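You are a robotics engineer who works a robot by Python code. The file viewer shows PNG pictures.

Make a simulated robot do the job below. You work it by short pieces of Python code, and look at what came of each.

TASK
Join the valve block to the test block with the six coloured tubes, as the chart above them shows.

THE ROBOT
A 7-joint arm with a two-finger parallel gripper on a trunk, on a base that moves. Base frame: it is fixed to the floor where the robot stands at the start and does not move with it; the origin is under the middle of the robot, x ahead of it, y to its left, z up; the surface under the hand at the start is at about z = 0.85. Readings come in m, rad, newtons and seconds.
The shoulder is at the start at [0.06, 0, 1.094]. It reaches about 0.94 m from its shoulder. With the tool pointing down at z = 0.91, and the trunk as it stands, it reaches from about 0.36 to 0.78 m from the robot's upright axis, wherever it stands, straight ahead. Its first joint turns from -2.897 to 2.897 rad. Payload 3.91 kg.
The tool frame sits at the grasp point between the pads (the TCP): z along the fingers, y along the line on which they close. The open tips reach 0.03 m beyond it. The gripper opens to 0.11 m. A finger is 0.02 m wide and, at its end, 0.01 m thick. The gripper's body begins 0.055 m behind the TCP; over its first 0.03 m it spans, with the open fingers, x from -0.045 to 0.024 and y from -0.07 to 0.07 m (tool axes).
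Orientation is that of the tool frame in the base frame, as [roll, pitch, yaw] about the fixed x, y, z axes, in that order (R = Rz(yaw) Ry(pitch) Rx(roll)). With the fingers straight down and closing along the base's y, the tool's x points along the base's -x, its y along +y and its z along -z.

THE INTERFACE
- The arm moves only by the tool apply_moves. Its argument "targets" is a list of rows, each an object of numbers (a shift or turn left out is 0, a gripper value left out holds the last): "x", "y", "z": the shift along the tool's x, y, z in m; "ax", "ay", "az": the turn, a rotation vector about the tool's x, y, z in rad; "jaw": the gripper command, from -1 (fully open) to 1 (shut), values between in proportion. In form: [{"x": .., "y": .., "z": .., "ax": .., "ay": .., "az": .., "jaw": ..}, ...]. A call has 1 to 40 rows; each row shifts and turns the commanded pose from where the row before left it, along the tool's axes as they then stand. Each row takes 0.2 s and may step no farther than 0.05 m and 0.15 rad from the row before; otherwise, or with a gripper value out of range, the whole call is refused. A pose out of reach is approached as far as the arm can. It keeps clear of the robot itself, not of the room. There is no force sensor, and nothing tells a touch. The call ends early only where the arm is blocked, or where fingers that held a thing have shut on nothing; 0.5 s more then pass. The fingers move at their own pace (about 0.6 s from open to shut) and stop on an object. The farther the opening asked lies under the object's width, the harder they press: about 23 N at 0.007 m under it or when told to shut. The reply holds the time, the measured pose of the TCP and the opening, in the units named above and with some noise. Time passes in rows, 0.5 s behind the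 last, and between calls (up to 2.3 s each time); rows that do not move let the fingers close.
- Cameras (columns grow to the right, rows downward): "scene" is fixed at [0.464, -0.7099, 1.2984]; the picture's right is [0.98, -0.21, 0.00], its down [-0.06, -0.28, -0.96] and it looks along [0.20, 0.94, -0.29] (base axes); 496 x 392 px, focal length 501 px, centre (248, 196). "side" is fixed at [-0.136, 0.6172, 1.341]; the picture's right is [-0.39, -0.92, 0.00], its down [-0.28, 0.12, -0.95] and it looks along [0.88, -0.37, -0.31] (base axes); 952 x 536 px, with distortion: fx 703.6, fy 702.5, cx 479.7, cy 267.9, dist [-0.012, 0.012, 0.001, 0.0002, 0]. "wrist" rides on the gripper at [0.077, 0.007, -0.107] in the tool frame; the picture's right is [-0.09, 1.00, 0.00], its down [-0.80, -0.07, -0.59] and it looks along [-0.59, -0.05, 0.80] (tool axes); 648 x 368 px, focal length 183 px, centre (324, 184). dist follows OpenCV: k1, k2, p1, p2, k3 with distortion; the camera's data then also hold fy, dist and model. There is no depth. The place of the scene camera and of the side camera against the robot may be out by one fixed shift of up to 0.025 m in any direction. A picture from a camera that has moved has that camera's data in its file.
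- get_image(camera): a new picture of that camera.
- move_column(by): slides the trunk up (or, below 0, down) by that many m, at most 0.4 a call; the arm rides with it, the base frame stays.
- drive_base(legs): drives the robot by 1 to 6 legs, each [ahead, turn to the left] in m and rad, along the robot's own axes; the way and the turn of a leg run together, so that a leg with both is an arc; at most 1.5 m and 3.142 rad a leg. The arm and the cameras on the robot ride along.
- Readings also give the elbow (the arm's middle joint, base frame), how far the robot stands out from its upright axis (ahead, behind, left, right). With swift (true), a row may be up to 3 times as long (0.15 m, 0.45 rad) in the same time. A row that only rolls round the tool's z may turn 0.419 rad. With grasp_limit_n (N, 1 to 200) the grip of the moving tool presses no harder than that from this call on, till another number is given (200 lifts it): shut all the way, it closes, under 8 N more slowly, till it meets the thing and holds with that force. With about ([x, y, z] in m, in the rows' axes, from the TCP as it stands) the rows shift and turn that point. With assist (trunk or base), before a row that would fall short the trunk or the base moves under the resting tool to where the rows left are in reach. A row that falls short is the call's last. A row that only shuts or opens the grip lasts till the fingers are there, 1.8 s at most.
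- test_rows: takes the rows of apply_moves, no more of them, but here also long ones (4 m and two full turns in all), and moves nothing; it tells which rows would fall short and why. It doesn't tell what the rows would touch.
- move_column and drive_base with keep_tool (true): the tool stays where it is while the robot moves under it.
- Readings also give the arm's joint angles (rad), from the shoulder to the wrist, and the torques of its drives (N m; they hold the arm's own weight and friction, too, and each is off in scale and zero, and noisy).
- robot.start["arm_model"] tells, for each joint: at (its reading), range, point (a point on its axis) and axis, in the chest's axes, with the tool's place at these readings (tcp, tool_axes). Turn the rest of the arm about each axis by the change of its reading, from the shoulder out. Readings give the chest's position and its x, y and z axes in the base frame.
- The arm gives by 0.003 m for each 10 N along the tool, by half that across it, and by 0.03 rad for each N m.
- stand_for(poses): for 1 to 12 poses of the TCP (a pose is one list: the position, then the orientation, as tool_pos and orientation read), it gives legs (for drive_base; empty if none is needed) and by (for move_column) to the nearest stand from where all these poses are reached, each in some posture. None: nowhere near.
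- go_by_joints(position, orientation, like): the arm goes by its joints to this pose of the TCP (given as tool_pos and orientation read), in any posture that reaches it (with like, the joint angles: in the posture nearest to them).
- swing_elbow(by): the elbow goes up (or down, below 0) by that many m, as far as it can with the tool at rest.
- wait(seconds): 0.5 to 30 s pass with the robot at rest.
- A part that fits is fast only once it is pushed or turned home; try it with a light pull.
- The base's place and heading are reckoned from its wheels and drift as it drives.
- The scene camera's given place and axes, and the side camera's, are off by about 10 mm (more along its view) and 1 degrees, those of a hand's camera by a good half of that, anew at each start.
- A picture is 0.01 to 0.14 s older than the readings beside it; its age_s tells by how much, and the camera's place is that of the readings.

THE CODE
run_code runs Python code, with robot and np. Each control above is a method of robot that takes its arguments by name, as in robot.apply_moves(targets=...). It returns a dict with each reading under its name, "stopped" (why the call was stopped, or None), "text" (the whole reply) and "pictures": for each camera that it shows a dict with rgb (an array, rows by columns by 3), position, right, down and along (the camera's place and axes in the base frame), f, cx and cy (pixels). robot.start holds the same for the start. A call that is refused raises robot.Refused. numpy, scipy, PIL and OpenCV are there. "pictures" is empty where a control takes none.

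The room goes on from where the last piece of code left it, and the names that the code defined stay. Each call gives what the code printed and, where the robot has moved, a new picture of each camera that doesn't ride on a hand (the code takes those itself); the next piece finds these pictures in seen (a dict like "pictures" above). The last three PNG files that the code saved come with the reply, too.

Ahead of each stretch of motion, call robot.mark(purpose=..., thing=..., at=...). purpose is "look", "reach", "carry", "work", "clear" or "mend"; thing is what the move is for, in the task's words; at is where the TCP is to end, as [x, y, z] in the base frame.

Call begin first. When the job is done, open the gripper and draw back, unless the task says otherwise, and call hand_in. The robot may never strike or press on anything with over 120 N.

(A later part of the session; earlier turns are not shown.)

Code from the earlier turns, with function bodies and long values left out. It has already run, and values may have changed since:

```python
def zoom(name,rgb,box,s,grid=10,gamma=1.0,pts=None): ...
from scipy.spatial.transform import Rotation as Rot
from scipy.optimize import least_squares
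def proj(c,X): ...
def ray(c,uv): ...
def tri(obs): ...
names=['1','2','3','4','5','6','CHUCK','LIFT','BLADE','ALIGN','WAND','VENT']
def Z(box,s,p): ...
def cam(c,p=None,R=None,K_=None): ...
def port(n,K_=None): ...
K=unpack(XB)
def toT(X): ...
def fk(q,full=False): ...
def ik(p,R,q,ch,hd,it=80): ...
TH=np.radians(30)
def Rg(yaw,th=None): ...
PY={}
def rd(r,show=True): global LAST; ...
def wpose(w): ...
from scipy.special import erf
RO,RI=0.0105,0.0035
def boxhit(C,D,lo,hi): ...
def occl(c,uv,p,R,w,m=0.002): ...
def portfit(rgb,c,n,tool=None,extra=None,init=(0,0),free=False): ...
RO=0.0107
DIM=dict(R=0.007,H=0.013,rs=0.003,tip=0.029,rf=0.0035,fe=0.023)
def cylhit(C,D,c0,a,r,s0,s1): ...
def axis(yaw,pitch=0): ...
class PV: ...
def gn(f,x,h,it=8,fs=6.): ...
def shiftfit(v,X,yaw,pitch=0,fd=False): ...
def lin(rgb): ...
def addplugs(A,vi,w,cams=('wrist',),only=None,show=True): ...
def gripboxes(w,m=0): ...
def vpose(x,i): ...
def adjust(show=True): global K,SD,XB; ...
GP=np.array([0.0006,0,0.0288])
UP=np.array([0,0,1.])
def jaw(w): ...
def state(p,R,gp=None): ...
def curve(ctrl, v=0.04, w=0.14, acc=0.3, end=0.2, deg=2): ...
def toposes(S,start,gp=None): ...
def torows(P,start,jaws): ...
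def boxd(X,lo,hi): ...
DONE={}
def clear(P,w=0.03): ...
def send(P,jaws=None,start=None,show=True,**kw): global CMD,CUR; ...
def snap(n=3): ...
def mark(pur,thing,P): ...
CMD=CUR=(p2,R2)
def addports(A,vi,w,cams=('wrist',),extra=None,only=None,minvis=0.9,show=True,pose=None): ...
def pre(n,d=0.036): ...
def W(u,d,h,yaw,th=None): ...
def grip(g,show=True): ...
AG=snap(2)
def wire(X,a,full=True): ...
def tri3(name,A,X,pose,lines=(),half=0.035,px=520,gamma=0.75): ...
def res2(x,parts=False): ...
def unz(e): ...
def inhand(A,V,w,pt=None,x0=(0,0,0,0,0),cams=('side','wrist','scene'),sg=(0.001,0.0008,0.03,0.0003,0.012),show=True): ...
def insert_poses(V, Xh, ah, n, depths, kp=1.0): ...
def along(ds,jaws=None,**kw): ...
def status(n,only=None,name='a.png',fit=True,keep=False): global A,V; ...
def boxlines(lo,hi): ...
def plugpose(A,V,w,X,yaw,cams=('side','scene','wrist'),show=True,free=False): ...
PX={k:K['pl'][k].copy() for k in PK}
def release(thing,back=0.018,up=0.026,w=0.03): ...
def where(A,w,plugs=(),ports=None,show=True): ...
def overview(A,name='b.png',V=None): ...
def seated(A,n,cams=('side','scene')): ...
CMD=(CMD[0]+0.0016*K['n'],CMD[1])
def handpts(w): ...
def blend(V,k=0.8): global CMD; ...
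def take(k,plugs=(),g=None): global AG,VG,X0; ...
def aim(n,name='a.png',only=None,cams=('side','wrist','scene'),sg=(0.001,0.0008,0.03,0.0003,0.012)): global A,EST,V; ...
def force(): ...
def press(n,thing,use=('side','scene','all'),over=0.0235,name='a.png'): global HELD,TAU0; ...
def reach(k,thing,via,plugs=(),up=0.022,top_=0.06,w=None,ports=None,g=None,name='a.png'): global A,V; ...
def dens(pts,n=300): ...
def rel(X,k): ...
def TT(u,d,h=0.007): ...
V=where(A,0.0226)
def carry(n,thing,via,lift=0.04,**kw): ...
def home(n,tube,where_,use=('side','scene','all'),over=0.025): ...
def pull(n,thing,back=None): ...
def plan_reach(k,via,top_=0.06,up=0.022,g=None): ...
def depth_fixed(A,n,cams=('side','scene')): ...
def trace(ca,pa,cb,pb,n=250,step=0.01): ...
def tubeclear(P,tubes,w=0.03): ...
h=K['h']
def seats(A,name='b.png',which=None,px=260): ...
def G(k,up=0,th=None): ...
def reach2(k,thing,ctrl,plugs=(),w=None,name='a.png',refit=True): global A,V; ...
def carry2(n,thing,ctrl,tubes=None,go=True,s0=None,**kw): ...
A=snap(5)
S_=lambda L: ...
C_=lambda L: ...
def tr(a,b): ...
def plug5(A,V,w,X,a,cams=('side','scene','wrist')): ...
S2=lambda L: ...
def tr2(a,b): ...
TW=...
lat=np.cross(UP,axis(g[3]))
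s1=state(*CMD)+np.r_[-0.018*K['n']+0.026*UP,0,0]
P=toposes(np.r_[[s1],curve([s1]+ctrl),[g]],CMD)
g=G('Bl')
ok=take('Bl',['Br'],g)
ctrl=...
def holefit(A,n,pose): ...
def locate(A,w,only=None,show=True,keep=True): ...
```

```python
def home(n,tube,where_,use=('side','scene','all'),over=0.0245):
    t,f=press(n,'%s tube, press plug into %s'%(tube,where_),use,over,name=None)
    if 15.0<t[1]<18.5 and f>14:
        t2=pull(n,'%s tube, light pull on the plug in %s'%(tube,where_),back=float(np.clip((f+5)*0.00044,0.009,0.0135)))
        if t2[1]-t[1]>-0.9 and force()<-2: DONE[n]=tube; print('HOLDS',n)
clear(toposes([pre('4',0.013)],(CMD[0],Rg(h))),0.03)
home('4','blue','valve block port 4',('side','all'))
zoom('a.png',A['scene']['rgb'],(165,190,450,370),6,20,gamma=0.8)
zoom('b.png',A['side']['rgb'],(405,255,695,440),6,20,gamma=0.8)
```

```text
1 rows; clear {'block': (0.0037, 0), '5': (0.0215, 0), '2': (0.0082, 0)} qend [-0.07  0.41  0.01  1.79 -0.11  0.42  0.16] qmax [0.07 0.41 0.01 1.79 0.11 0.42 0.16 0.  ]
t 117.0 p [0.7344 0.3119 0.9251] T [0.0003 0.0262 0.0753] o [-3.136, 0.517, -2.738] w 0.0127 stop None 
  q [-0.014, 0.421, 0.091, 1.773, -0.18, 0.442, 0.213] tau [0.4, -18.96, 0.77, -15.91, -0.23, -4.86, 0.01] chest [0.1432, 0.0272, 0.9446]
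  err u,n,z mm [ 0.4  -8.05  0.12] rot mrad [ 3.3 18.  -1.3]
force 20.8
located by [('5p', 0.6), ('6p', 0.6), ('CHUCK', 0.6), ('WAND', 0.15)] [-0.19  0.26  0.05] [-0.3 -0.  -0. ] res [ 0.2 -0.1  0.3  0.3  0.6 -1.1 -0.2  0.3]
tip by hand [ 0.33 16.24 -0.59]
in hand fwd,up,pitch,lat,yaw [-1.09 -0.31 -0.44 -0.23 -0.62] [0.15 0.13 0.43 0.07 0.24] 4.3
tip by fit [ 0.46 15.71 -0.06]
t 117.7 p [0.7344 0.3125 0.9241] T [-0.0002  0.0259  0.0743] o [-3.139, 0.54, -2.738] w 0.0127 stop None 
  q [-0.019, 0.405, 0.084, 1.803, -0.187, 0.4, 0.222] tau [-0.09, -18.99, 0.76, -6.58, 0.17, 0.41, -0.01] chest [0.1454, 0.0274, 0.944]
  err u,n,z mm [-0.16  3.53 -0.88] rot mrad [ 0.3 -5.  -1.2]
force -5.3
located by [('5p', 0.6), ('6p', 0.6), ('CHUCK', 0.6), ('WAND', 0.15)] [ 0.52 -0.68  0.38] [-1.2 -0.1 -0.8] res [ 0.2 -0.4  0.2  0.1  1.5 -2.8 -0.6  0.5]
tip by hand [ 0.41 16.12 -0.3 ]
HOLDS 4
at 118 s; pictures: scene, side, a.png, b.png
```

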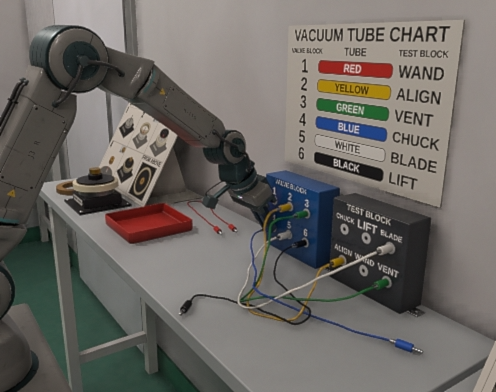

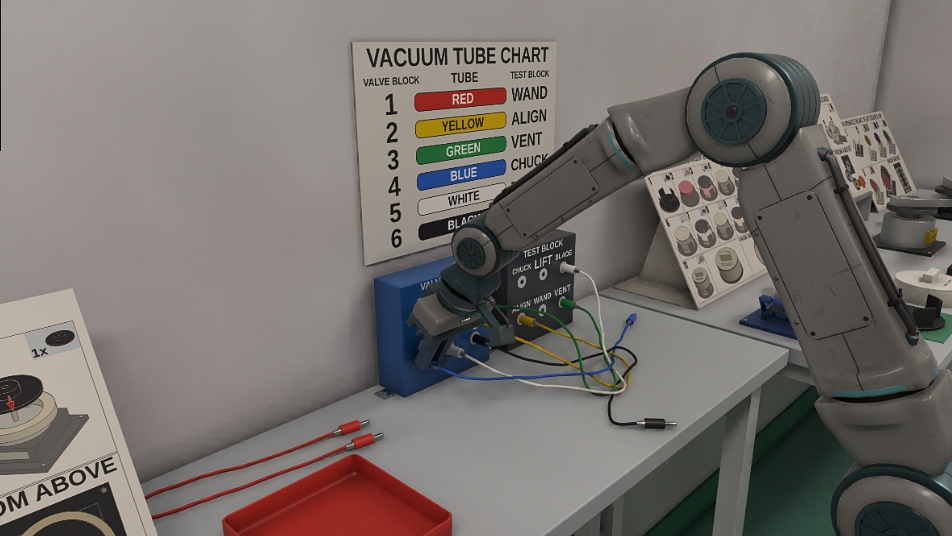

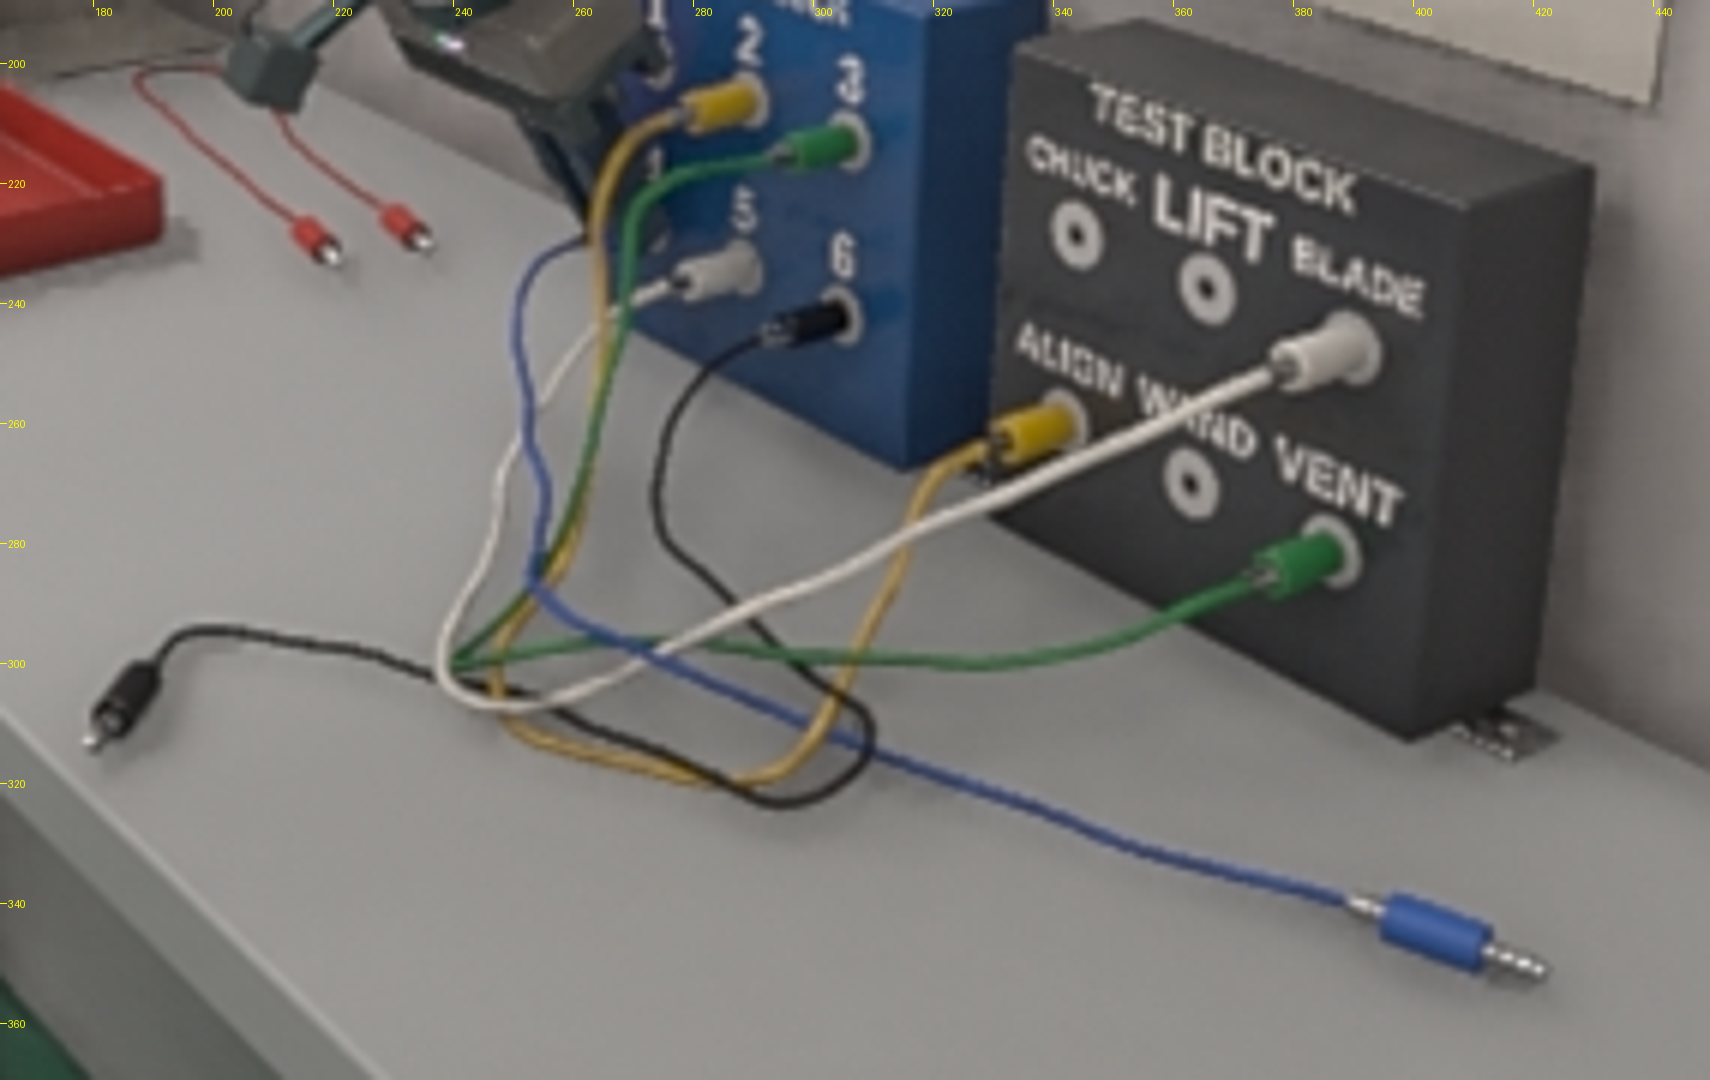

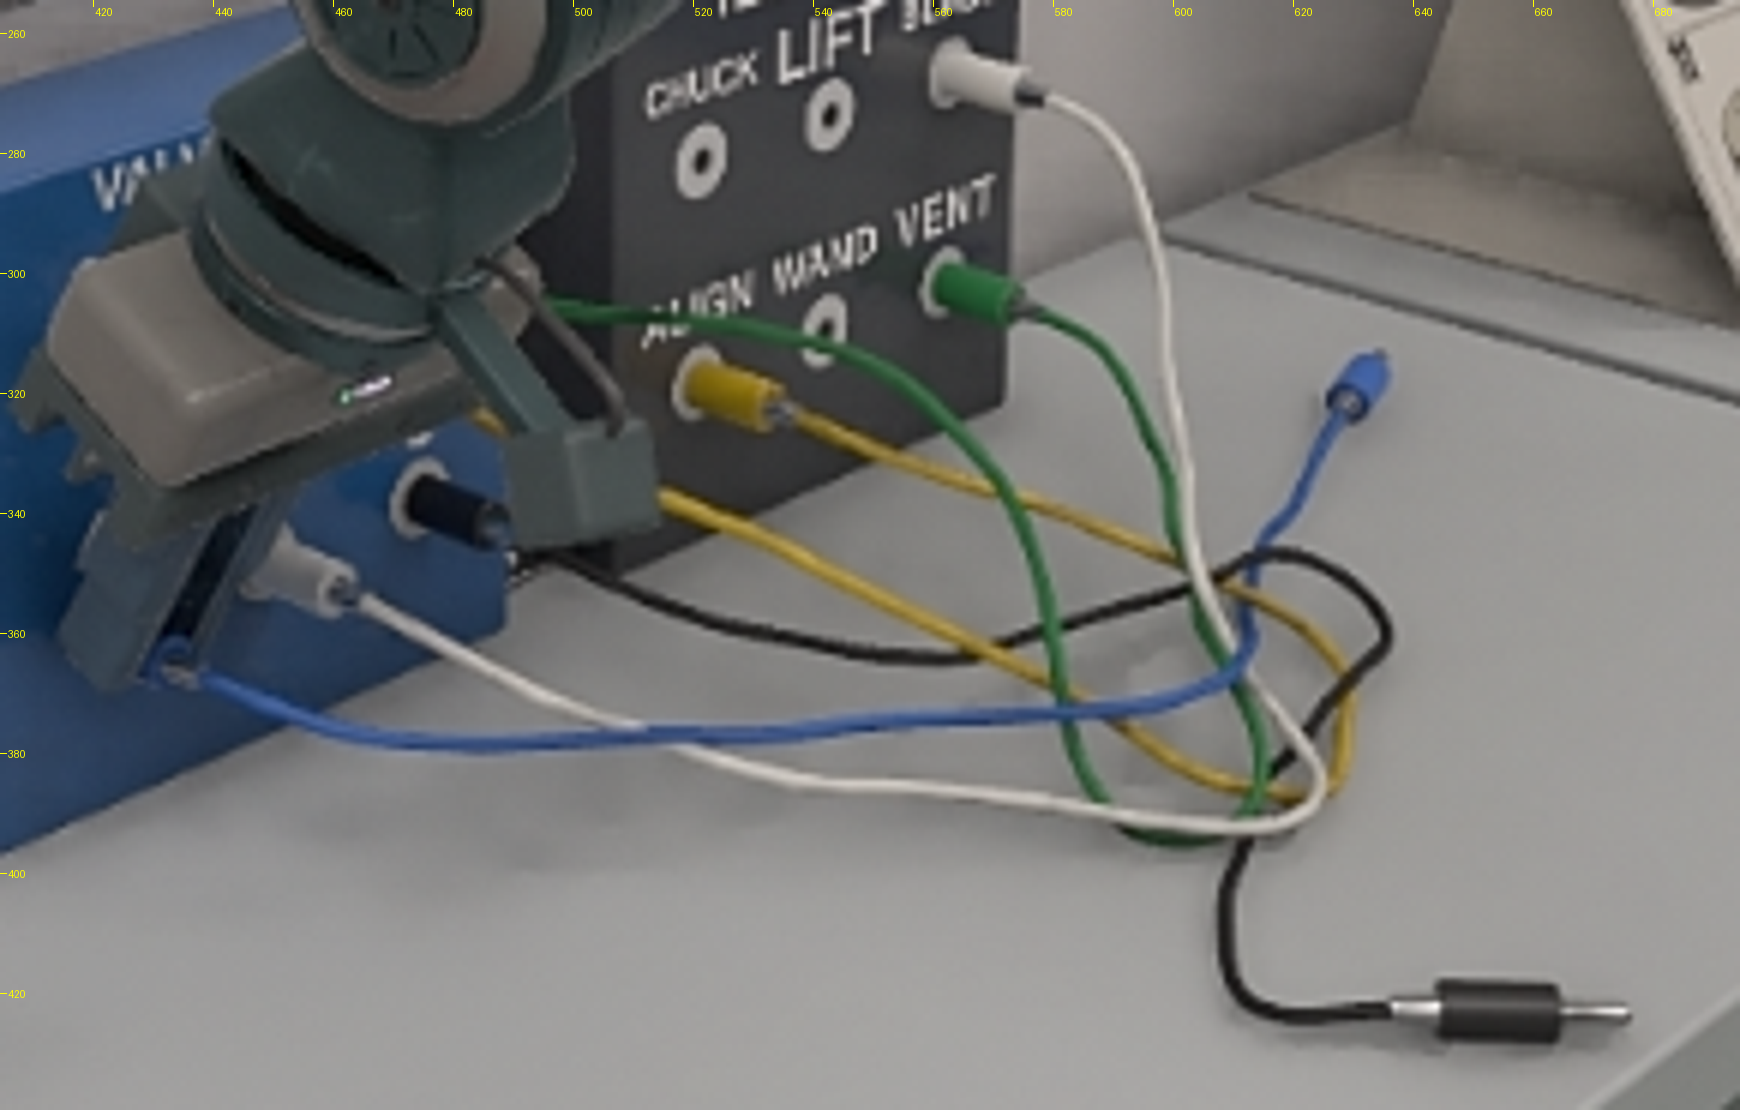

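```python
for k in ['Rf','Rn']: PX[k],PY[k]=plugpose(A,V,0.0127,PX[k],PY[k],('side','scene'))
g=G('Rf'); g[3]=h-np.radians(96)
ctrl=[W(-0.08,0.09,0.09,h-0.5),g+np.r_[0.055*UP-0.01*K['n'],0,0],g+np.r_[0.022*UP,0,0]]
s1=state(*CMD)+np.r_[-0.018*K['n']+0.026*UP,0,0]
P=toposes(np.r_[[s1],curve([s1]+ctrl),[g]],CMD); clear(P); tx=robot.test_rows(targets=torows(P,CMD,None))['text']; print(tx)
if 'every row is in reach' in tx:
    release('blue tube, plug in port 4')
    reach2('Rf','red tube, first plug',ctrl,['Rn']); seated(A,'4')
```

```text
plug ['side', 'scene'] T [-0.1437  0.019   0.0064] moved [0.05 0.03 0.  ] yaw -78.4 pitch [] rms 7.8
plug ['side', 'scene'] T [-0.1516  0.0583  0.0064] moved [-0.07 -0.07  0.  ] yaw -78.3 pitch [] rms 7.8
18 rows; clear {'block': (0.0238, 0), '5': (0.0271, 0), '2': (0.0182, 0), '4': (0.016, 1), 'wall': (0.0093, 16), 'tray': (0.0294, 17), 'table': (0.0017, 17)} qend [-0.46  0.97 -0.    0.9  -0.44  1.57  2.19] qmax [0.48 0.97 0.01 1.86 0.61 1.61 2.19 0.  ]
every row is in reach
  err u,n,z mm [ 0.02 -0.96  1.02] rot mrad [-1.7  2.   1.5]
16 rows; clear {'block': (0.0273, 0), '5': (0.0333, 0), '2': (0.0244, 0), '4': (0.016, 0), 'wall': (0.0093, 15), 'tray': (0.0364, 15), 'table': (0.0237, 15)} qend [-0.46  0.96 -0.    0.86 -0.44  1.61  2.17] qmax [0.48 0.96 0.01 1.86 0.61 1.61 2.17 0.  ]
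t 122.9 p [0.6813 0.4605 0.9055] T [-0.1573  0.0184  0.0557] o [-3.137, 0.524, 1.863] w 0.0296 stop None 
  q [-0.585, 0.97, -0.309, 0.867, -0.208, 1.578, 2.063] tau [0.35, -24.49, -1.63, -7.95, -0.54, 0.16, 0.05] chest [0.145, 0.0287, 0.9432]
  err u,n,z mm [ 0.24 -0.87  1.26] rot mrad [ 2.3 -0.4 -3.9]
located by ['Rf', 'Rn'] [-0.15  0.25 -0.51] [ 0.2 -0.2 -0.1] res [-0.3  0.3  0.5 -0.7] V-CMD [ 0.09 -0.63  0.75]
off [ 0.09 -0.69  0.75]
plug ['side', 'scene', 'wrist'] T [-0.1435  0.0187  0.0059] moved [ 0.2   0.28 -0.43] yaw -79.9 pitch [0.8] rms 6.4
plug ['side', 'scene', 'wrist'] T [-0.1441  0.0187  0.0064] moved [-0.33  0.3   0.  ] yaw -79.7 pitch [] rms 6.3
seat 4 blue [('side', [-0.6, -0.7]), ('scene', [-1.4, -0.2])]
at 123 s; pictures: scene, side, a.png
```

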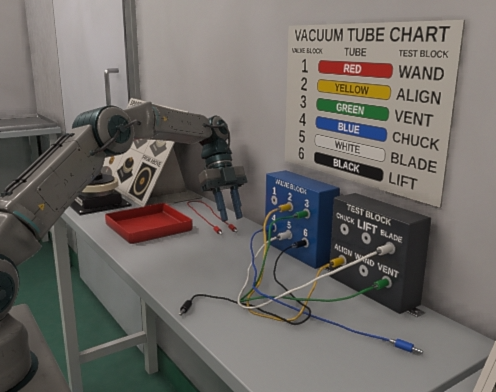

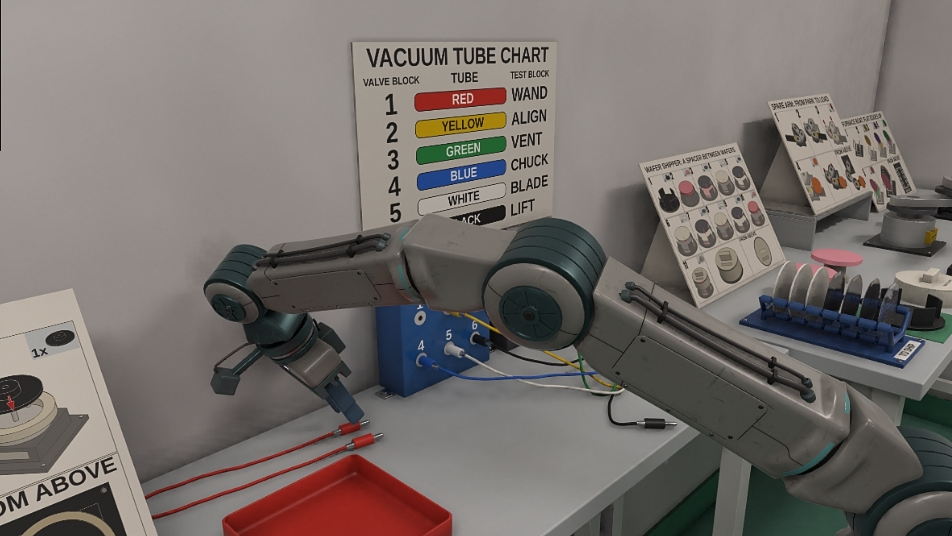

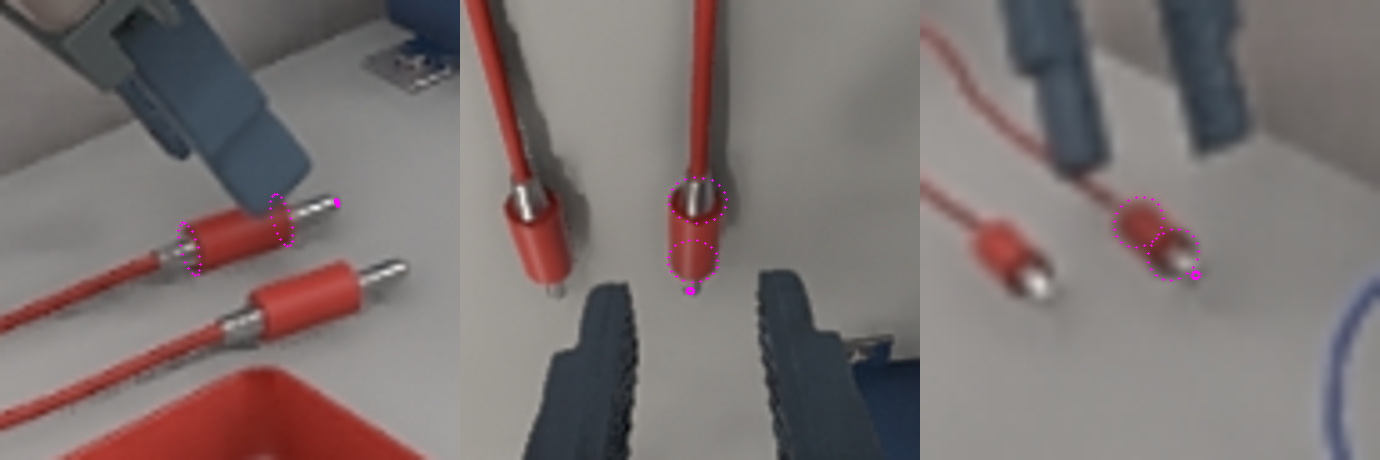

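```python
g=G('Rf'); g[3]=h-np.radians(96)
if take('Rf',['Rn'],g) and LAST['width']<0.0133:
    ctrl=[W(-0.144,0.025,0.09,g[3]),W(-0.07,0.065,0.135,h-1.0),W(-0.005,0.055,0.118,h-0.15)]
    carry2('1','red tube, first plug to valve block port 1',ctrl); aim('1')
```

```text
t 124.4 p [0.6809 0.4623 0.8824] T [-0.1591  0.0181  0.0326] o [3.135, 0.53, 1.859] w 0.0123 stop None 
  q [-0.593, 0.988, -0.312, 0.901, -0.208, 1.527, 2.086] tau [0.02, -24.78, -2.19, -8.04, -0.51, 0.17, 0.16] chest [0.145, 0.0288, 0.9432]
  err u,n,z mm [-1.24 -0.85  0.16] rot mrad [-6.9 -6.4 -0.5]
located by ['Rn'] [ 0.19  0.65 -0.14] [ 0.  -0.1  0.1] res [ 0.5 -0.1] V-CMD [-1.05 -0.2   0.01]
grasp offset [ 0.8439 -0.9293 -0.3678]
17 rows; clear {'wall': (0.0101, 0), 'table': (0.0129, 0), 'block': (0.0275, 16), '2': (0.031, 16)} qend [-0.08  0.28  0.01  1.78 -0.08  0.56  0.13] qmax [0.46 0.96 0.01 1.8  0.57 1.61 2.18 0.  ]
t 128.1 p [0.7105 0.3043 0.991 ] T [-0.0018  0.0512  0.1412] o [-3.139, 0.53, -2.744] w 0.0123 stop None 
  q [-0.077, 0.274, 0.017, 1.789, -0.093, 0.552, 0.148] tau [0.54, -15.1, 0.66, -8.31, -0.06, -0.78, 0.03] chest [0.1451, 0.0285, 0.9432]
  err u,n,z mm [-1.79 -0.43  1.03] rot mrad [-0.  -6.4 -4.5]
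located by [('1*', 0.15), ('2p', 0.6), ('3p', 0.6), ('4p', 0.6), ('5p', 0.6), ('6p', 0.6), ('CHUCK', 0.15), ('LIFT', 0.15), ('WAND', 0.15)] [ 0.64 -1.43 -0.5 ] [ 0.4  0.3 -1.6] res [-0.4 -0.4  1.8  1.7 -0.1  0.1  3.6  5.6 -0.2 -0.8 -0.2 -0.3  0.  -0.  -0.3 -0.4 -0.   0.1]
V-CMD [-1.16 -1.87  0.52]
in hand fwd,up,pitch,lat,yaw [ 1.67 -1.11  0.64  0.2   0.12] [0.24 0.12 0.33 0.18 0.36] 2.9
    ('side',) tip-port [-1.47 -7.88  0.65] pitch 1.0
in hand fwd,up,pitch,lat,yaw [ 3.08 -1.7  -1.28 -0.22 -0.6 ] [0.24 0.14 0.18 0.04 0.15] 3.2
    ('wrist',) tip-port [-0.69 -6.46 -0.91] pitch -0.9
in hand fwd,up,pitch,lat,yaw [ 2.24 -0.26 -0.76 -0.06  0.01] [0.22 0.17 0.58 0.16 0.36] 2.3
    ('scene',) tip-port [-1.16 -7.31  0.79] pitch -0.4
in hand fwd,up,pitch,lat,yaw [ 2.51 -1.34 -1.52 -0.24 -0.63] [0.13 0.07 0.15 0.04 0.14] 3.3
    ('side', 'wrist', 'scene') tip-port [-0.65 -7.04 -0.67] pitch -1.2
at 129 s; pictures: scene, side, a.png
```

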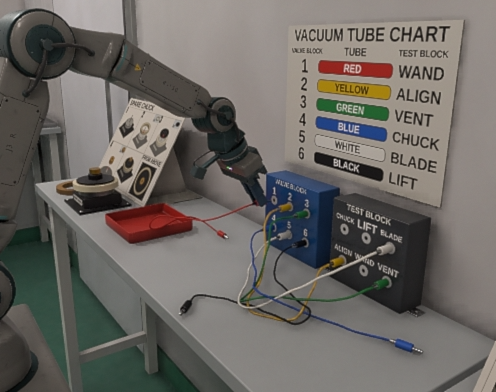

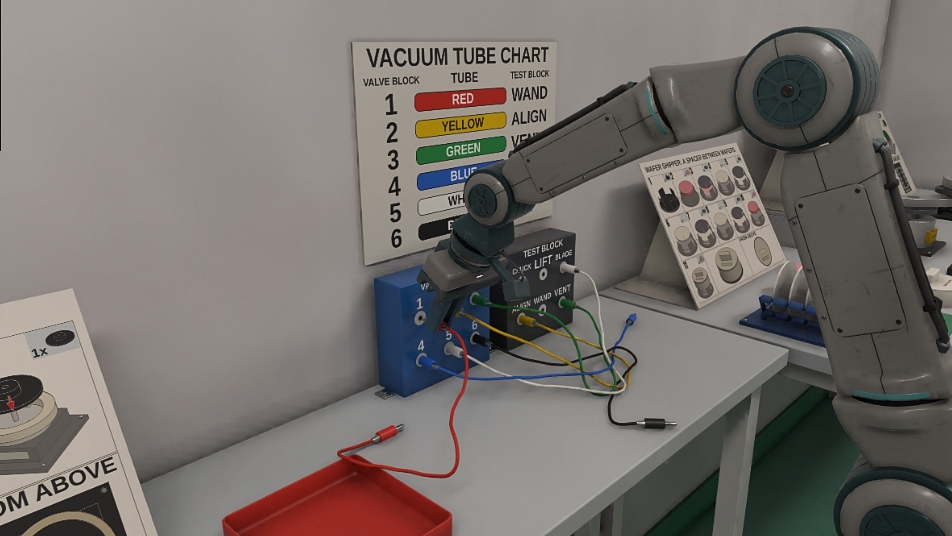

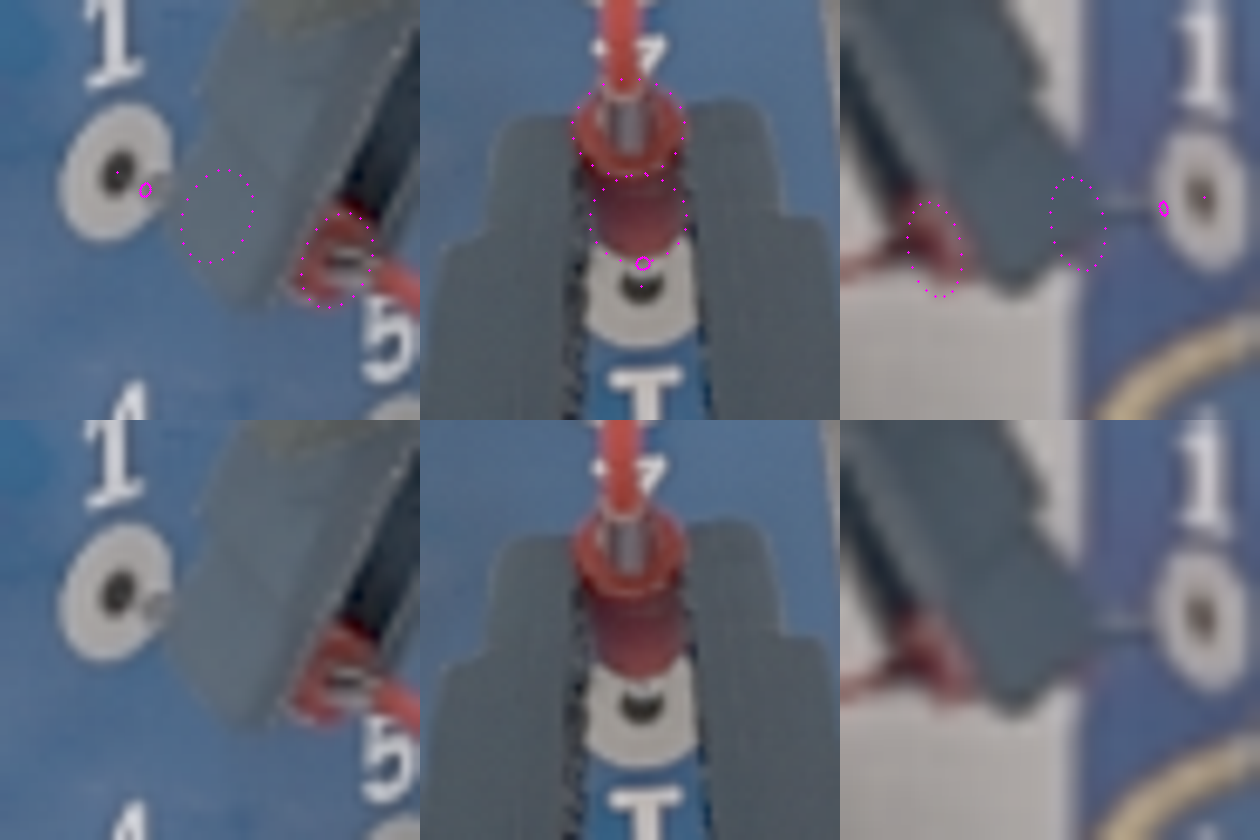

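```python
home('1','red','valve block port 1')
zoom('a.png',A['scene']['rgb'],(100,170,310,280),8,20,gamma=0.8)
zoom('b.png',A['side']['rgb'],(290,300,520,510),5,20,gamma=0.8)
zoom('c.png',A['wrist']['rgb'],(0,0,648,240),2.6,40,gamma=0.8)
```

```text
t 131.2 p [0.7329 0.3117 0.9912] T [-0.0001  0.0276  0.1414] o [3.142, 0.514, -2.748] w 0.0124 stop None 
  q [-0.066, 0.346, 0.023, 1.682, -0.082, 0.606, 0.134] tau [1.71, -13.97, -0.41, -13.19, -0.39, -4.49, 0.01] chest [0.1434, 0.0263, 0.943]
  err u,n,z mm [-0.03 -6.86  1.11] rot mrad [-0.3 19.2  2.3]
force 17.8
located by [('2p', 0.6), ('3p', 0.6), ('4p', 0.6), ('5p', 0.6), ('6p', 0.6), ('CHUCK', 0.15), ('LIFT', 0.15), ('WAND', 0.15)] [ 0.07 -0.26 -0.58] [ 0.6  0.1 -0.9] res [ 0.3 -0.  -0.4 -0.5 -0.2  1.   0.1 -0.1  0.5  0.8  0.2 -0.3 -0.2 -0.2 -0.1  0.1]
tip by hand [ 0.11 16.88 -0.32]
in hand fwd,up,pitch,lat,yaw [ 2.55 -1.26 -0.7  -0.17 -0.16] [0.13 0.08 0.26 0.04 0.18] 3.9
tip by fit [ 0.25 17.28 -0.76]
t 132.0 p [0.7322 0.3116 0.99  ] T [-0.0002  0.0283  0.1402] o [-3.141, 0.53, -2.748] w 0.0123 stop None 
  q [-0.068, 0.332, 0.021, 1.707, -0.086, 0.576, 0.136] tau [-0.09, -16.86, -0.37, -7.97, -0.24, -0.12, 0.09] chest [0.145, 0.0277, 0.9445]
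  err u,n,z mm [-0.21  2.49 -0.09] rot mrad [-0.1  3.2  2.3]
force -2.8
located by [('2p', 0.6), ('3p', 0.6), ('4p', 0.6), ('5p', 0.6), ('6p', 0.6), ('CHUCK', 0.15), ('LIFT', 0.15), ('WAND', 0.15)] [ 0.12  0.01 -0.28] [ 0.2  0.2 -0. ] res [ 0.3  0.4 -0.9 -0.4 -0.6 -0.1  0.   0.3  0.9 -0.4 -0.   0.1  0.1 -0.1 -0.1 -0.1]
tip by hand [-0.04 16.88 -0.51]
HOLDS 1
at 132 s; pictures: scene, side, a.png, b.png, c.png
```

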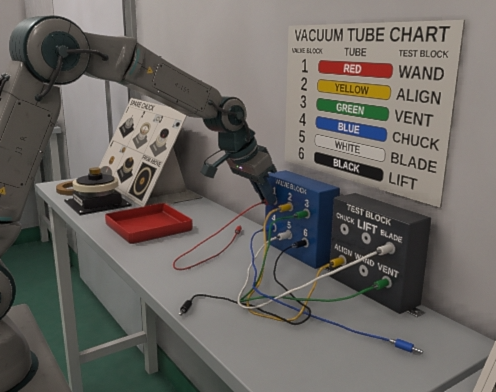

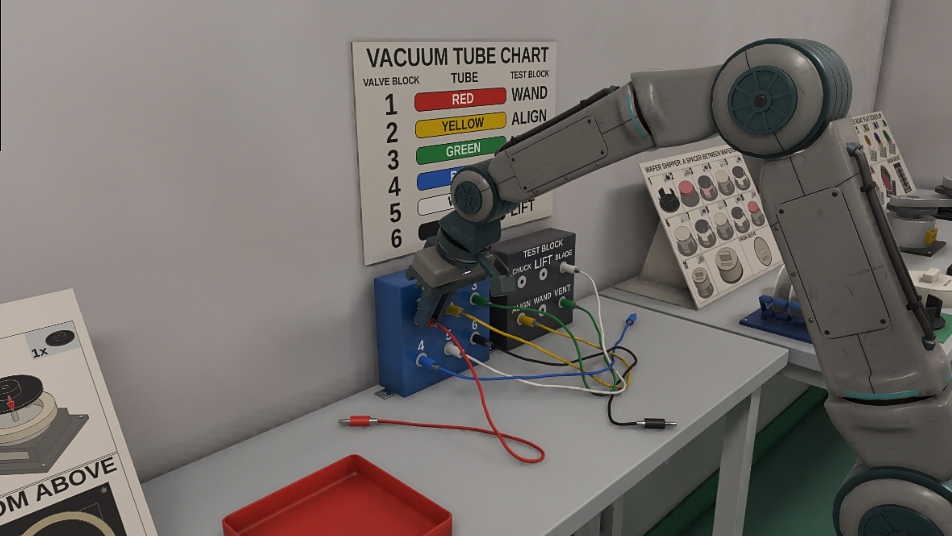

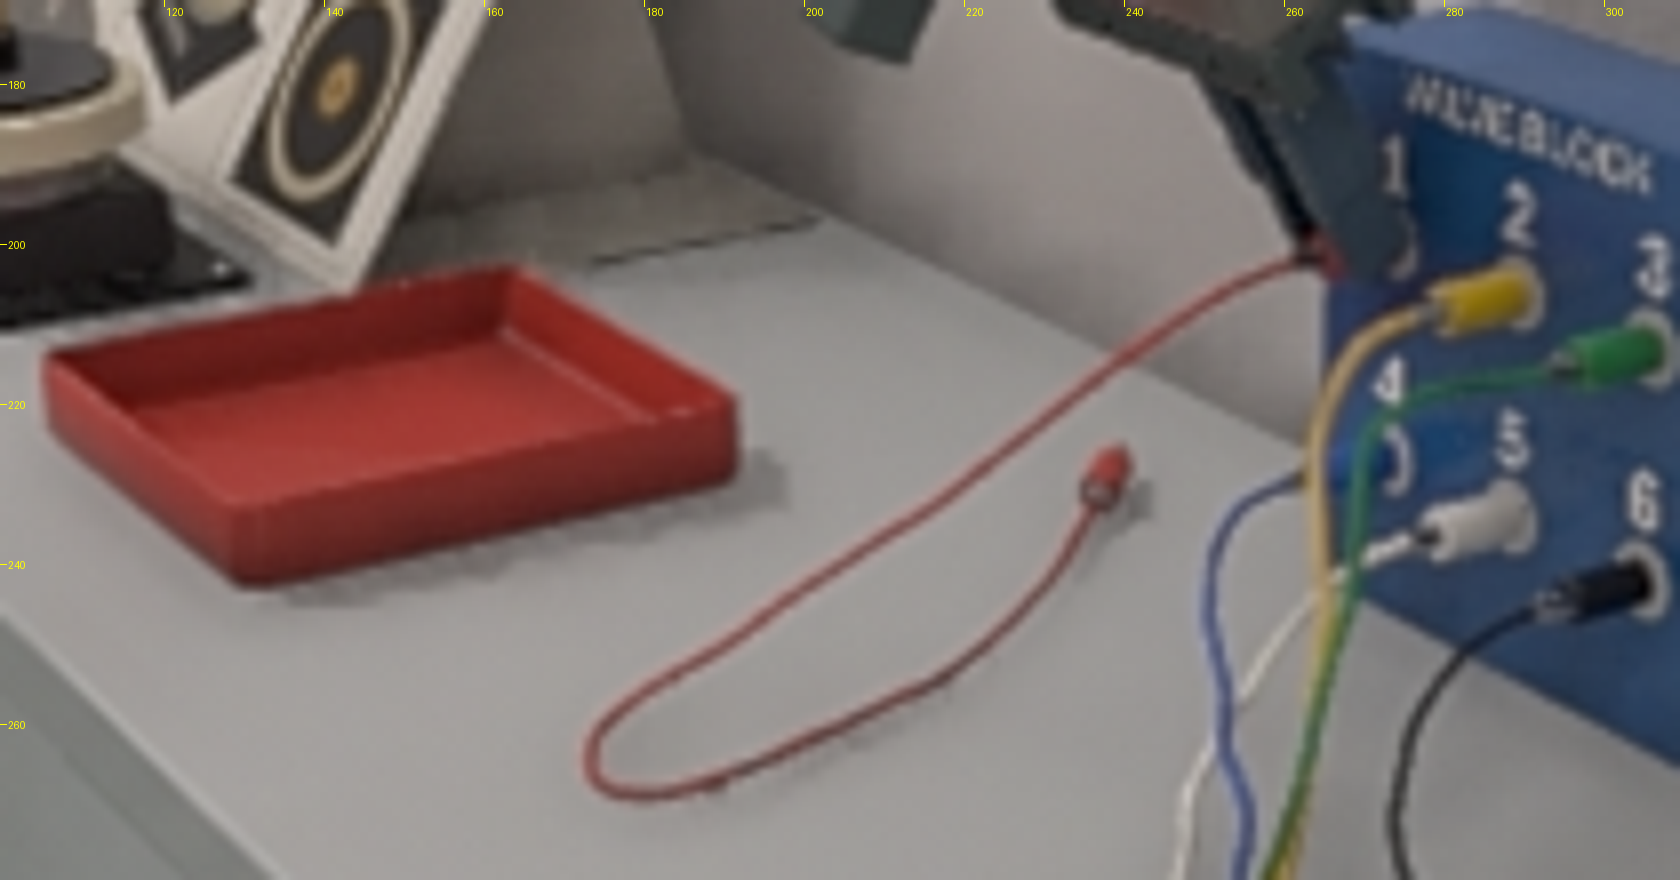

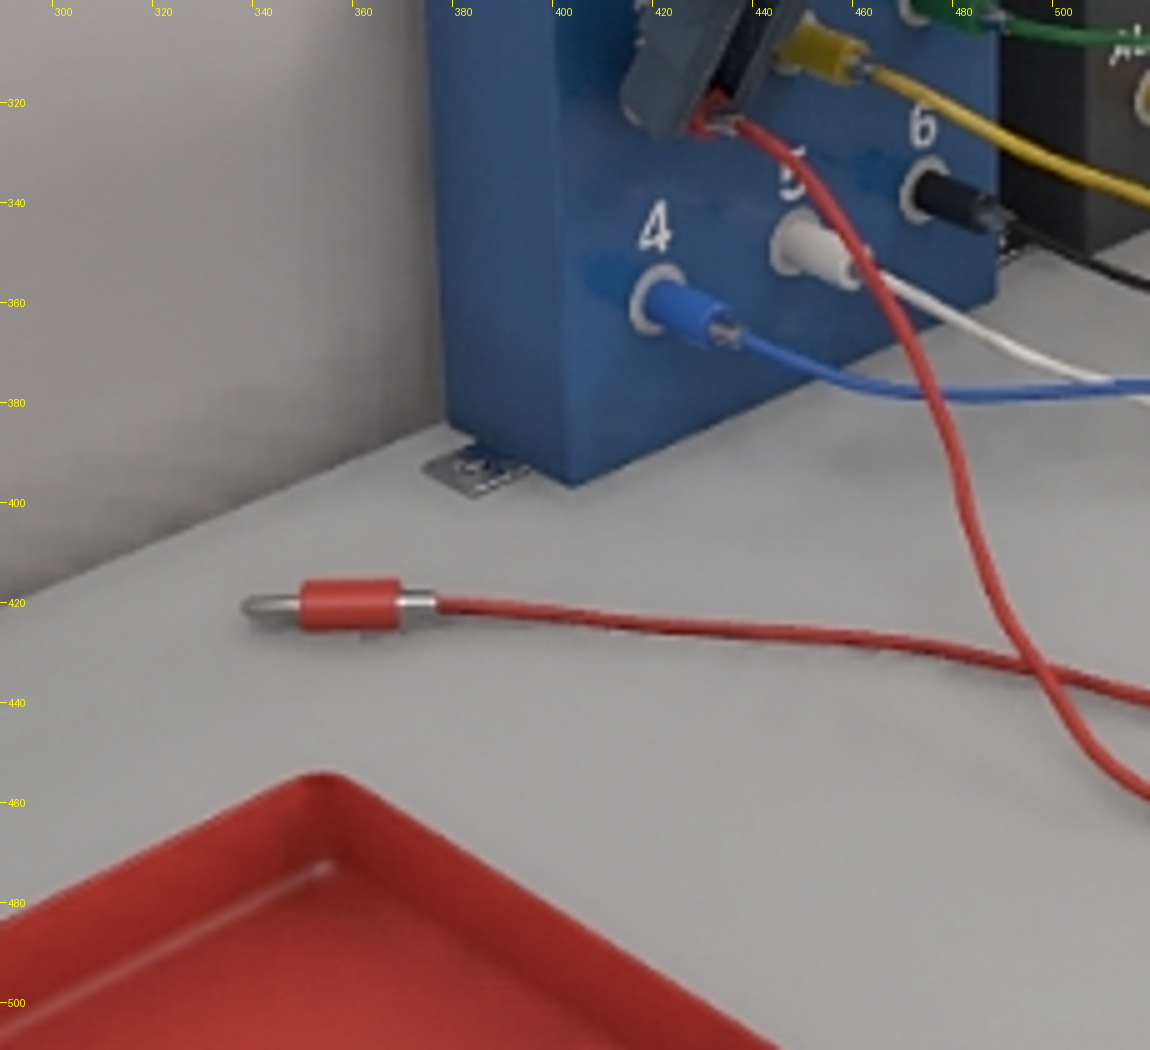

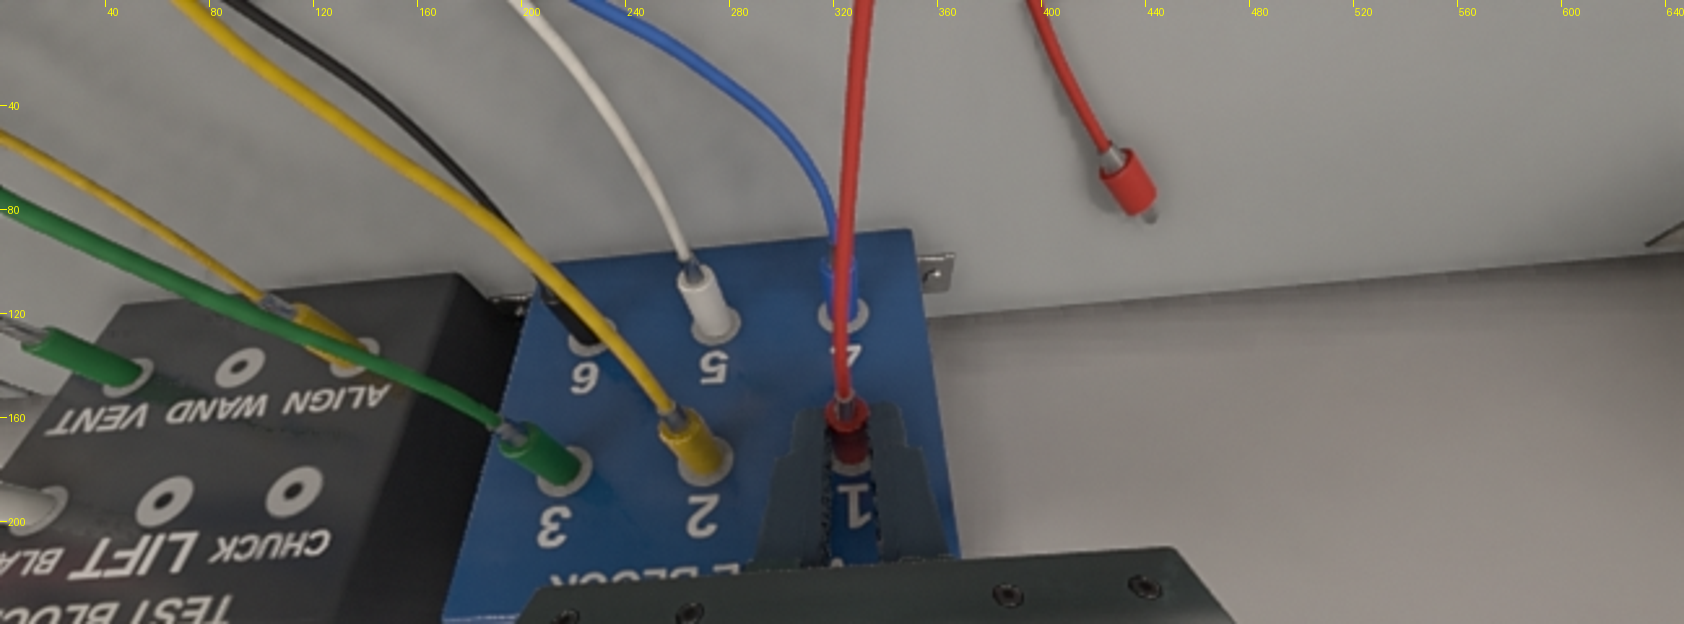

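```python
X=tri([(K['side'],Z((290,300),5,(350,605))),(K['scene'],Z((100,170),8,(1107,478)))])[0]
PX['Rn'],PY['Rn']=plugpose(A,V,0.0127,X,h+np.radians(36)); print(np.degrees(PY['Rn']-h))
release('red tube, plug in port 1')
A=snap(2); PX['Rn'],PY['Rn']=plugpose(A,CUR,0.03,PX['Rn'],PY['Rn'],('side','scene'))
ctrl=[W(-0.10,0.04,0.15,h+0.3),G('Rn',0.07),G('Rn',0.022)]
reach2('Rn','red tube, second plug',ctrl); seated(A,'1')
```

```text
plug ['side', 'scene', 'wrist'] T [-0.1235  0.0151  0.0064] moved [ 0.25 -0.27  0.  ] yaw 68.7 pitch [] rms 6.7
46.17080746764392
  err u,n,z mm [ 0.09  0.65 -0.49] rot mrad [ 2.9 -0.8  0.6]
plug ['side', 'scene'] T [-0.1236  0.0149  0.0064] moved [-0.09  0.27  0.  ] yaw 69.7 pitch [] rms 8.5
10 rows; clear {'block': (0.0122, 9), '2': (0.0366, 0), '1': (0.0152, 0), 'table': (0.0237, 9)} qend [-0.15  0.53  0.01  1.66  0.57  0.61 -1.1 ] qmax [0.19 0.53 0.01 1.73 0.57 0.66 1.1  0.  ]
t 136.0 p [0.6931 0.4179 0.9031] T [-0.1134  0.0238  0.0533] o [3.139, 0.521, -1.931] w 0.0296 stop None 
  q [0.159, 0.565, 0.429, 1.655, 0.173, 0.552, -0.794] tau [-0.03, -19.01, 2.25, -7.52, 0.08, -0.59, 0.1] chest [0.1445, 0.0274, 0.9446]
  err u,n,z mm [ 0.05  0.49 -1.14] rot mrad [0.  2.6 4.6]
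located by ['Rn'] [0.24 0.61 0.33] [ 0.  -0.2 -0.1] res [-0.4  0.3] V-CMD [ 0.29  1.1  -0.81]
off [ 0.34  1.06 -0.85]
plug ['side', 'scene', 'wrist'] T [-0.1236  0.0149  0.006 ] moved [ 0.01 -0.04 -0.34] yaw 69.4 pitch [0.] rms 5.6
plug ['side', 'scene', 'wrist'] T [-0.1236  0.015   0.0064] moved [ 0.08 -0.14  0.  ] yaw 69.5 pitch [] rms 5.7
seat 1 red [('scene', [-1.7, -0.5])]
at 136 s; pictures: scene, side, a.png
```

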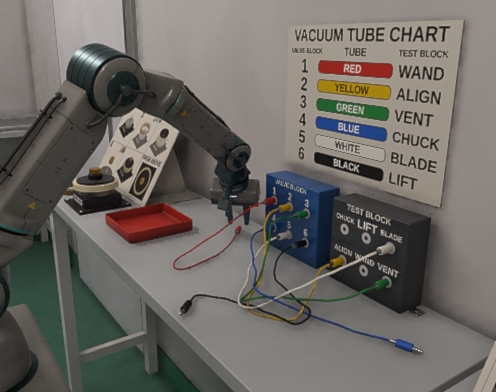

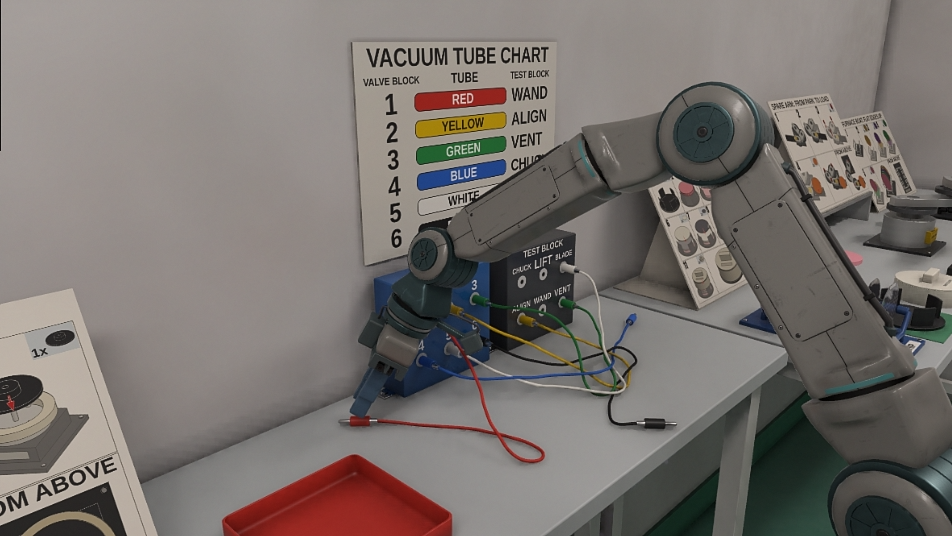

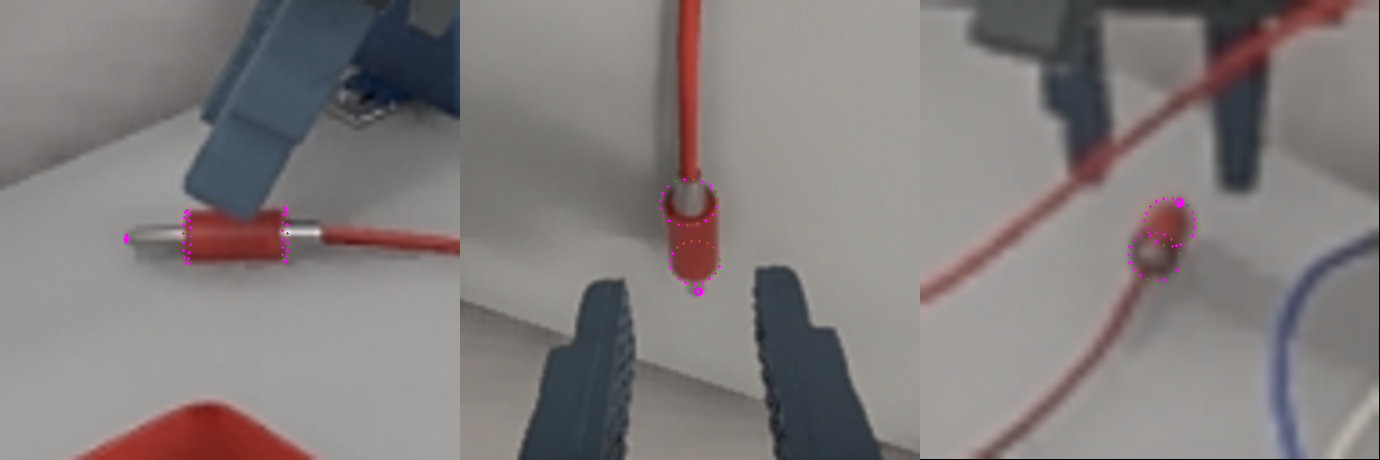

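```python
g=G('Rn'); g[3]=h+np.radians(38)
ok=take('Rn',[],g); tri3('c.png',AG,PX['Rn'],VG,half=0.04,px=300)
S_=lambda L:[Z((405,255),6,p) for p in L]; C_=lambda L:[Z((165,190),6,p) for p in L]
TW=trace(K['side'],S_([(1047,99),(1095,125),(1135,175),(1158,250),(1165,340),(1180,440),(1190,550),(1225,630),(1275,705),(1320,770),(1300,815),(1240,828),(1100,815)]),
 K['scene'],C_([(1272,373),(1180,420),(1070,472),(930,525),(850,568),(760,605),(660,655),(580,692),(500,708),(450,690),(447,630),(490,550)]))
TG=trace(K['side'],S_([(1042,314),(1100,350),(1140,410),(1168,480),(1180,550),(1205,630),(1245,700),(1260,770),(1240,820)]),
 K['scene'],C_([(1250,582),(1180,615),(1100,650),(1000,665),(880,660),(760,650),(640,640),(540,648),(460,665)]))
print(toT(TW)[:16:2],toT(TG)[:14:2])
ctrl=[W(-0.15,0.04,0.07,g[3]),W(-0.16,0.10,0.25,h+0.4),W(0.03,0.10,0.38,h),W(0.25,0.07,0.27,h-0.15),W(0.272,0.036,0.13,h)]
carry2('WAND','',ctrl,dict(w=TW,g=TG),go=False)
tubeclear([(pre('WAND',0.013)[:3]-Rg(h)@GP,Rg(h))],dict(w=TW,g=TG),0.03)
```

```text
t 137.6 p [0.6914 0.4198 0.8836] T [-0.1158  0.0246  0.0338] o [-3.137, 0.526, -2.082] w 0.0125 stop None 
  q [0.059, 0.552, 0.326, 1.724, 0.162, 0.422, -0.621] tau [0.05, -18.55, 1.87, -7.24, 0.15, -0.62, 0.08] chest [0.1447, 0.0275, 0.9446]
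  err u,n,z mm [-0.8   1.29  1.36] rot mrad [ 2.6 -2.4 -3.5]
located by [] [0. 0. 0.] [0. 0. 0.] res [] V-CMD [-0.8   1.29  1.36]
grasp offset [-1.5105 -2.2167 -0.1379]
[[0.3299 0.0375 0.1137]
 [0.3275 0.0567 0.109 ]
 [0.3205 0.0734 0.1007]
 [0.3098 0.0872 0.091 ]
 [0.2967 0.099  0.0815]
 [0.2834 0.1103 0.0718]
 [0.2719 0.1221 0.0605]
 [0.2598 0.1332 0.0491]] [[0.3297 0.0379 0.0489]
 [0.3272 0.0572 0.0453]
 [0.3203 0.0744 0.0379]
 [0.3096 0.0901 0.0317]
 [0.2961 0.1044 0.0282]
 [0.281  0.1174 0.0261]
 [0.2656 0.13   0.0245]]
26 rows; clear {'block': (0.0251, 25), 'table': (0.012, 0), '1': (0.0237, 0), 'BLADE': (0.0212, 25), 'ALIGN': (0.0307, 24), 'VENT': (0.031, 25)} qend [ 0.47  0.49  0.01  1.66  0.43  0.56 -0.78] qmax [0.47 0.51 0.05 1.73 0.46 1.17 0.85 0.  ]
w [192, 205, 228, 255, 286, 318, 347, 365, 367, 367, 367, 364, 358, 333, 304, 269, 233, 196, 158, 118, 81, 50, 35, 26, 21, 18]
g [221, 235, 256, 281, 310, 340, 367, 389, 393, 391, 389, 381, 369, 352, 332, 309, 284, 251, 215, 176, 138, 100, 65, 43, 36, 35]
w [7]
g [30]
at 138 s; pictures: scene, side, c.png
```

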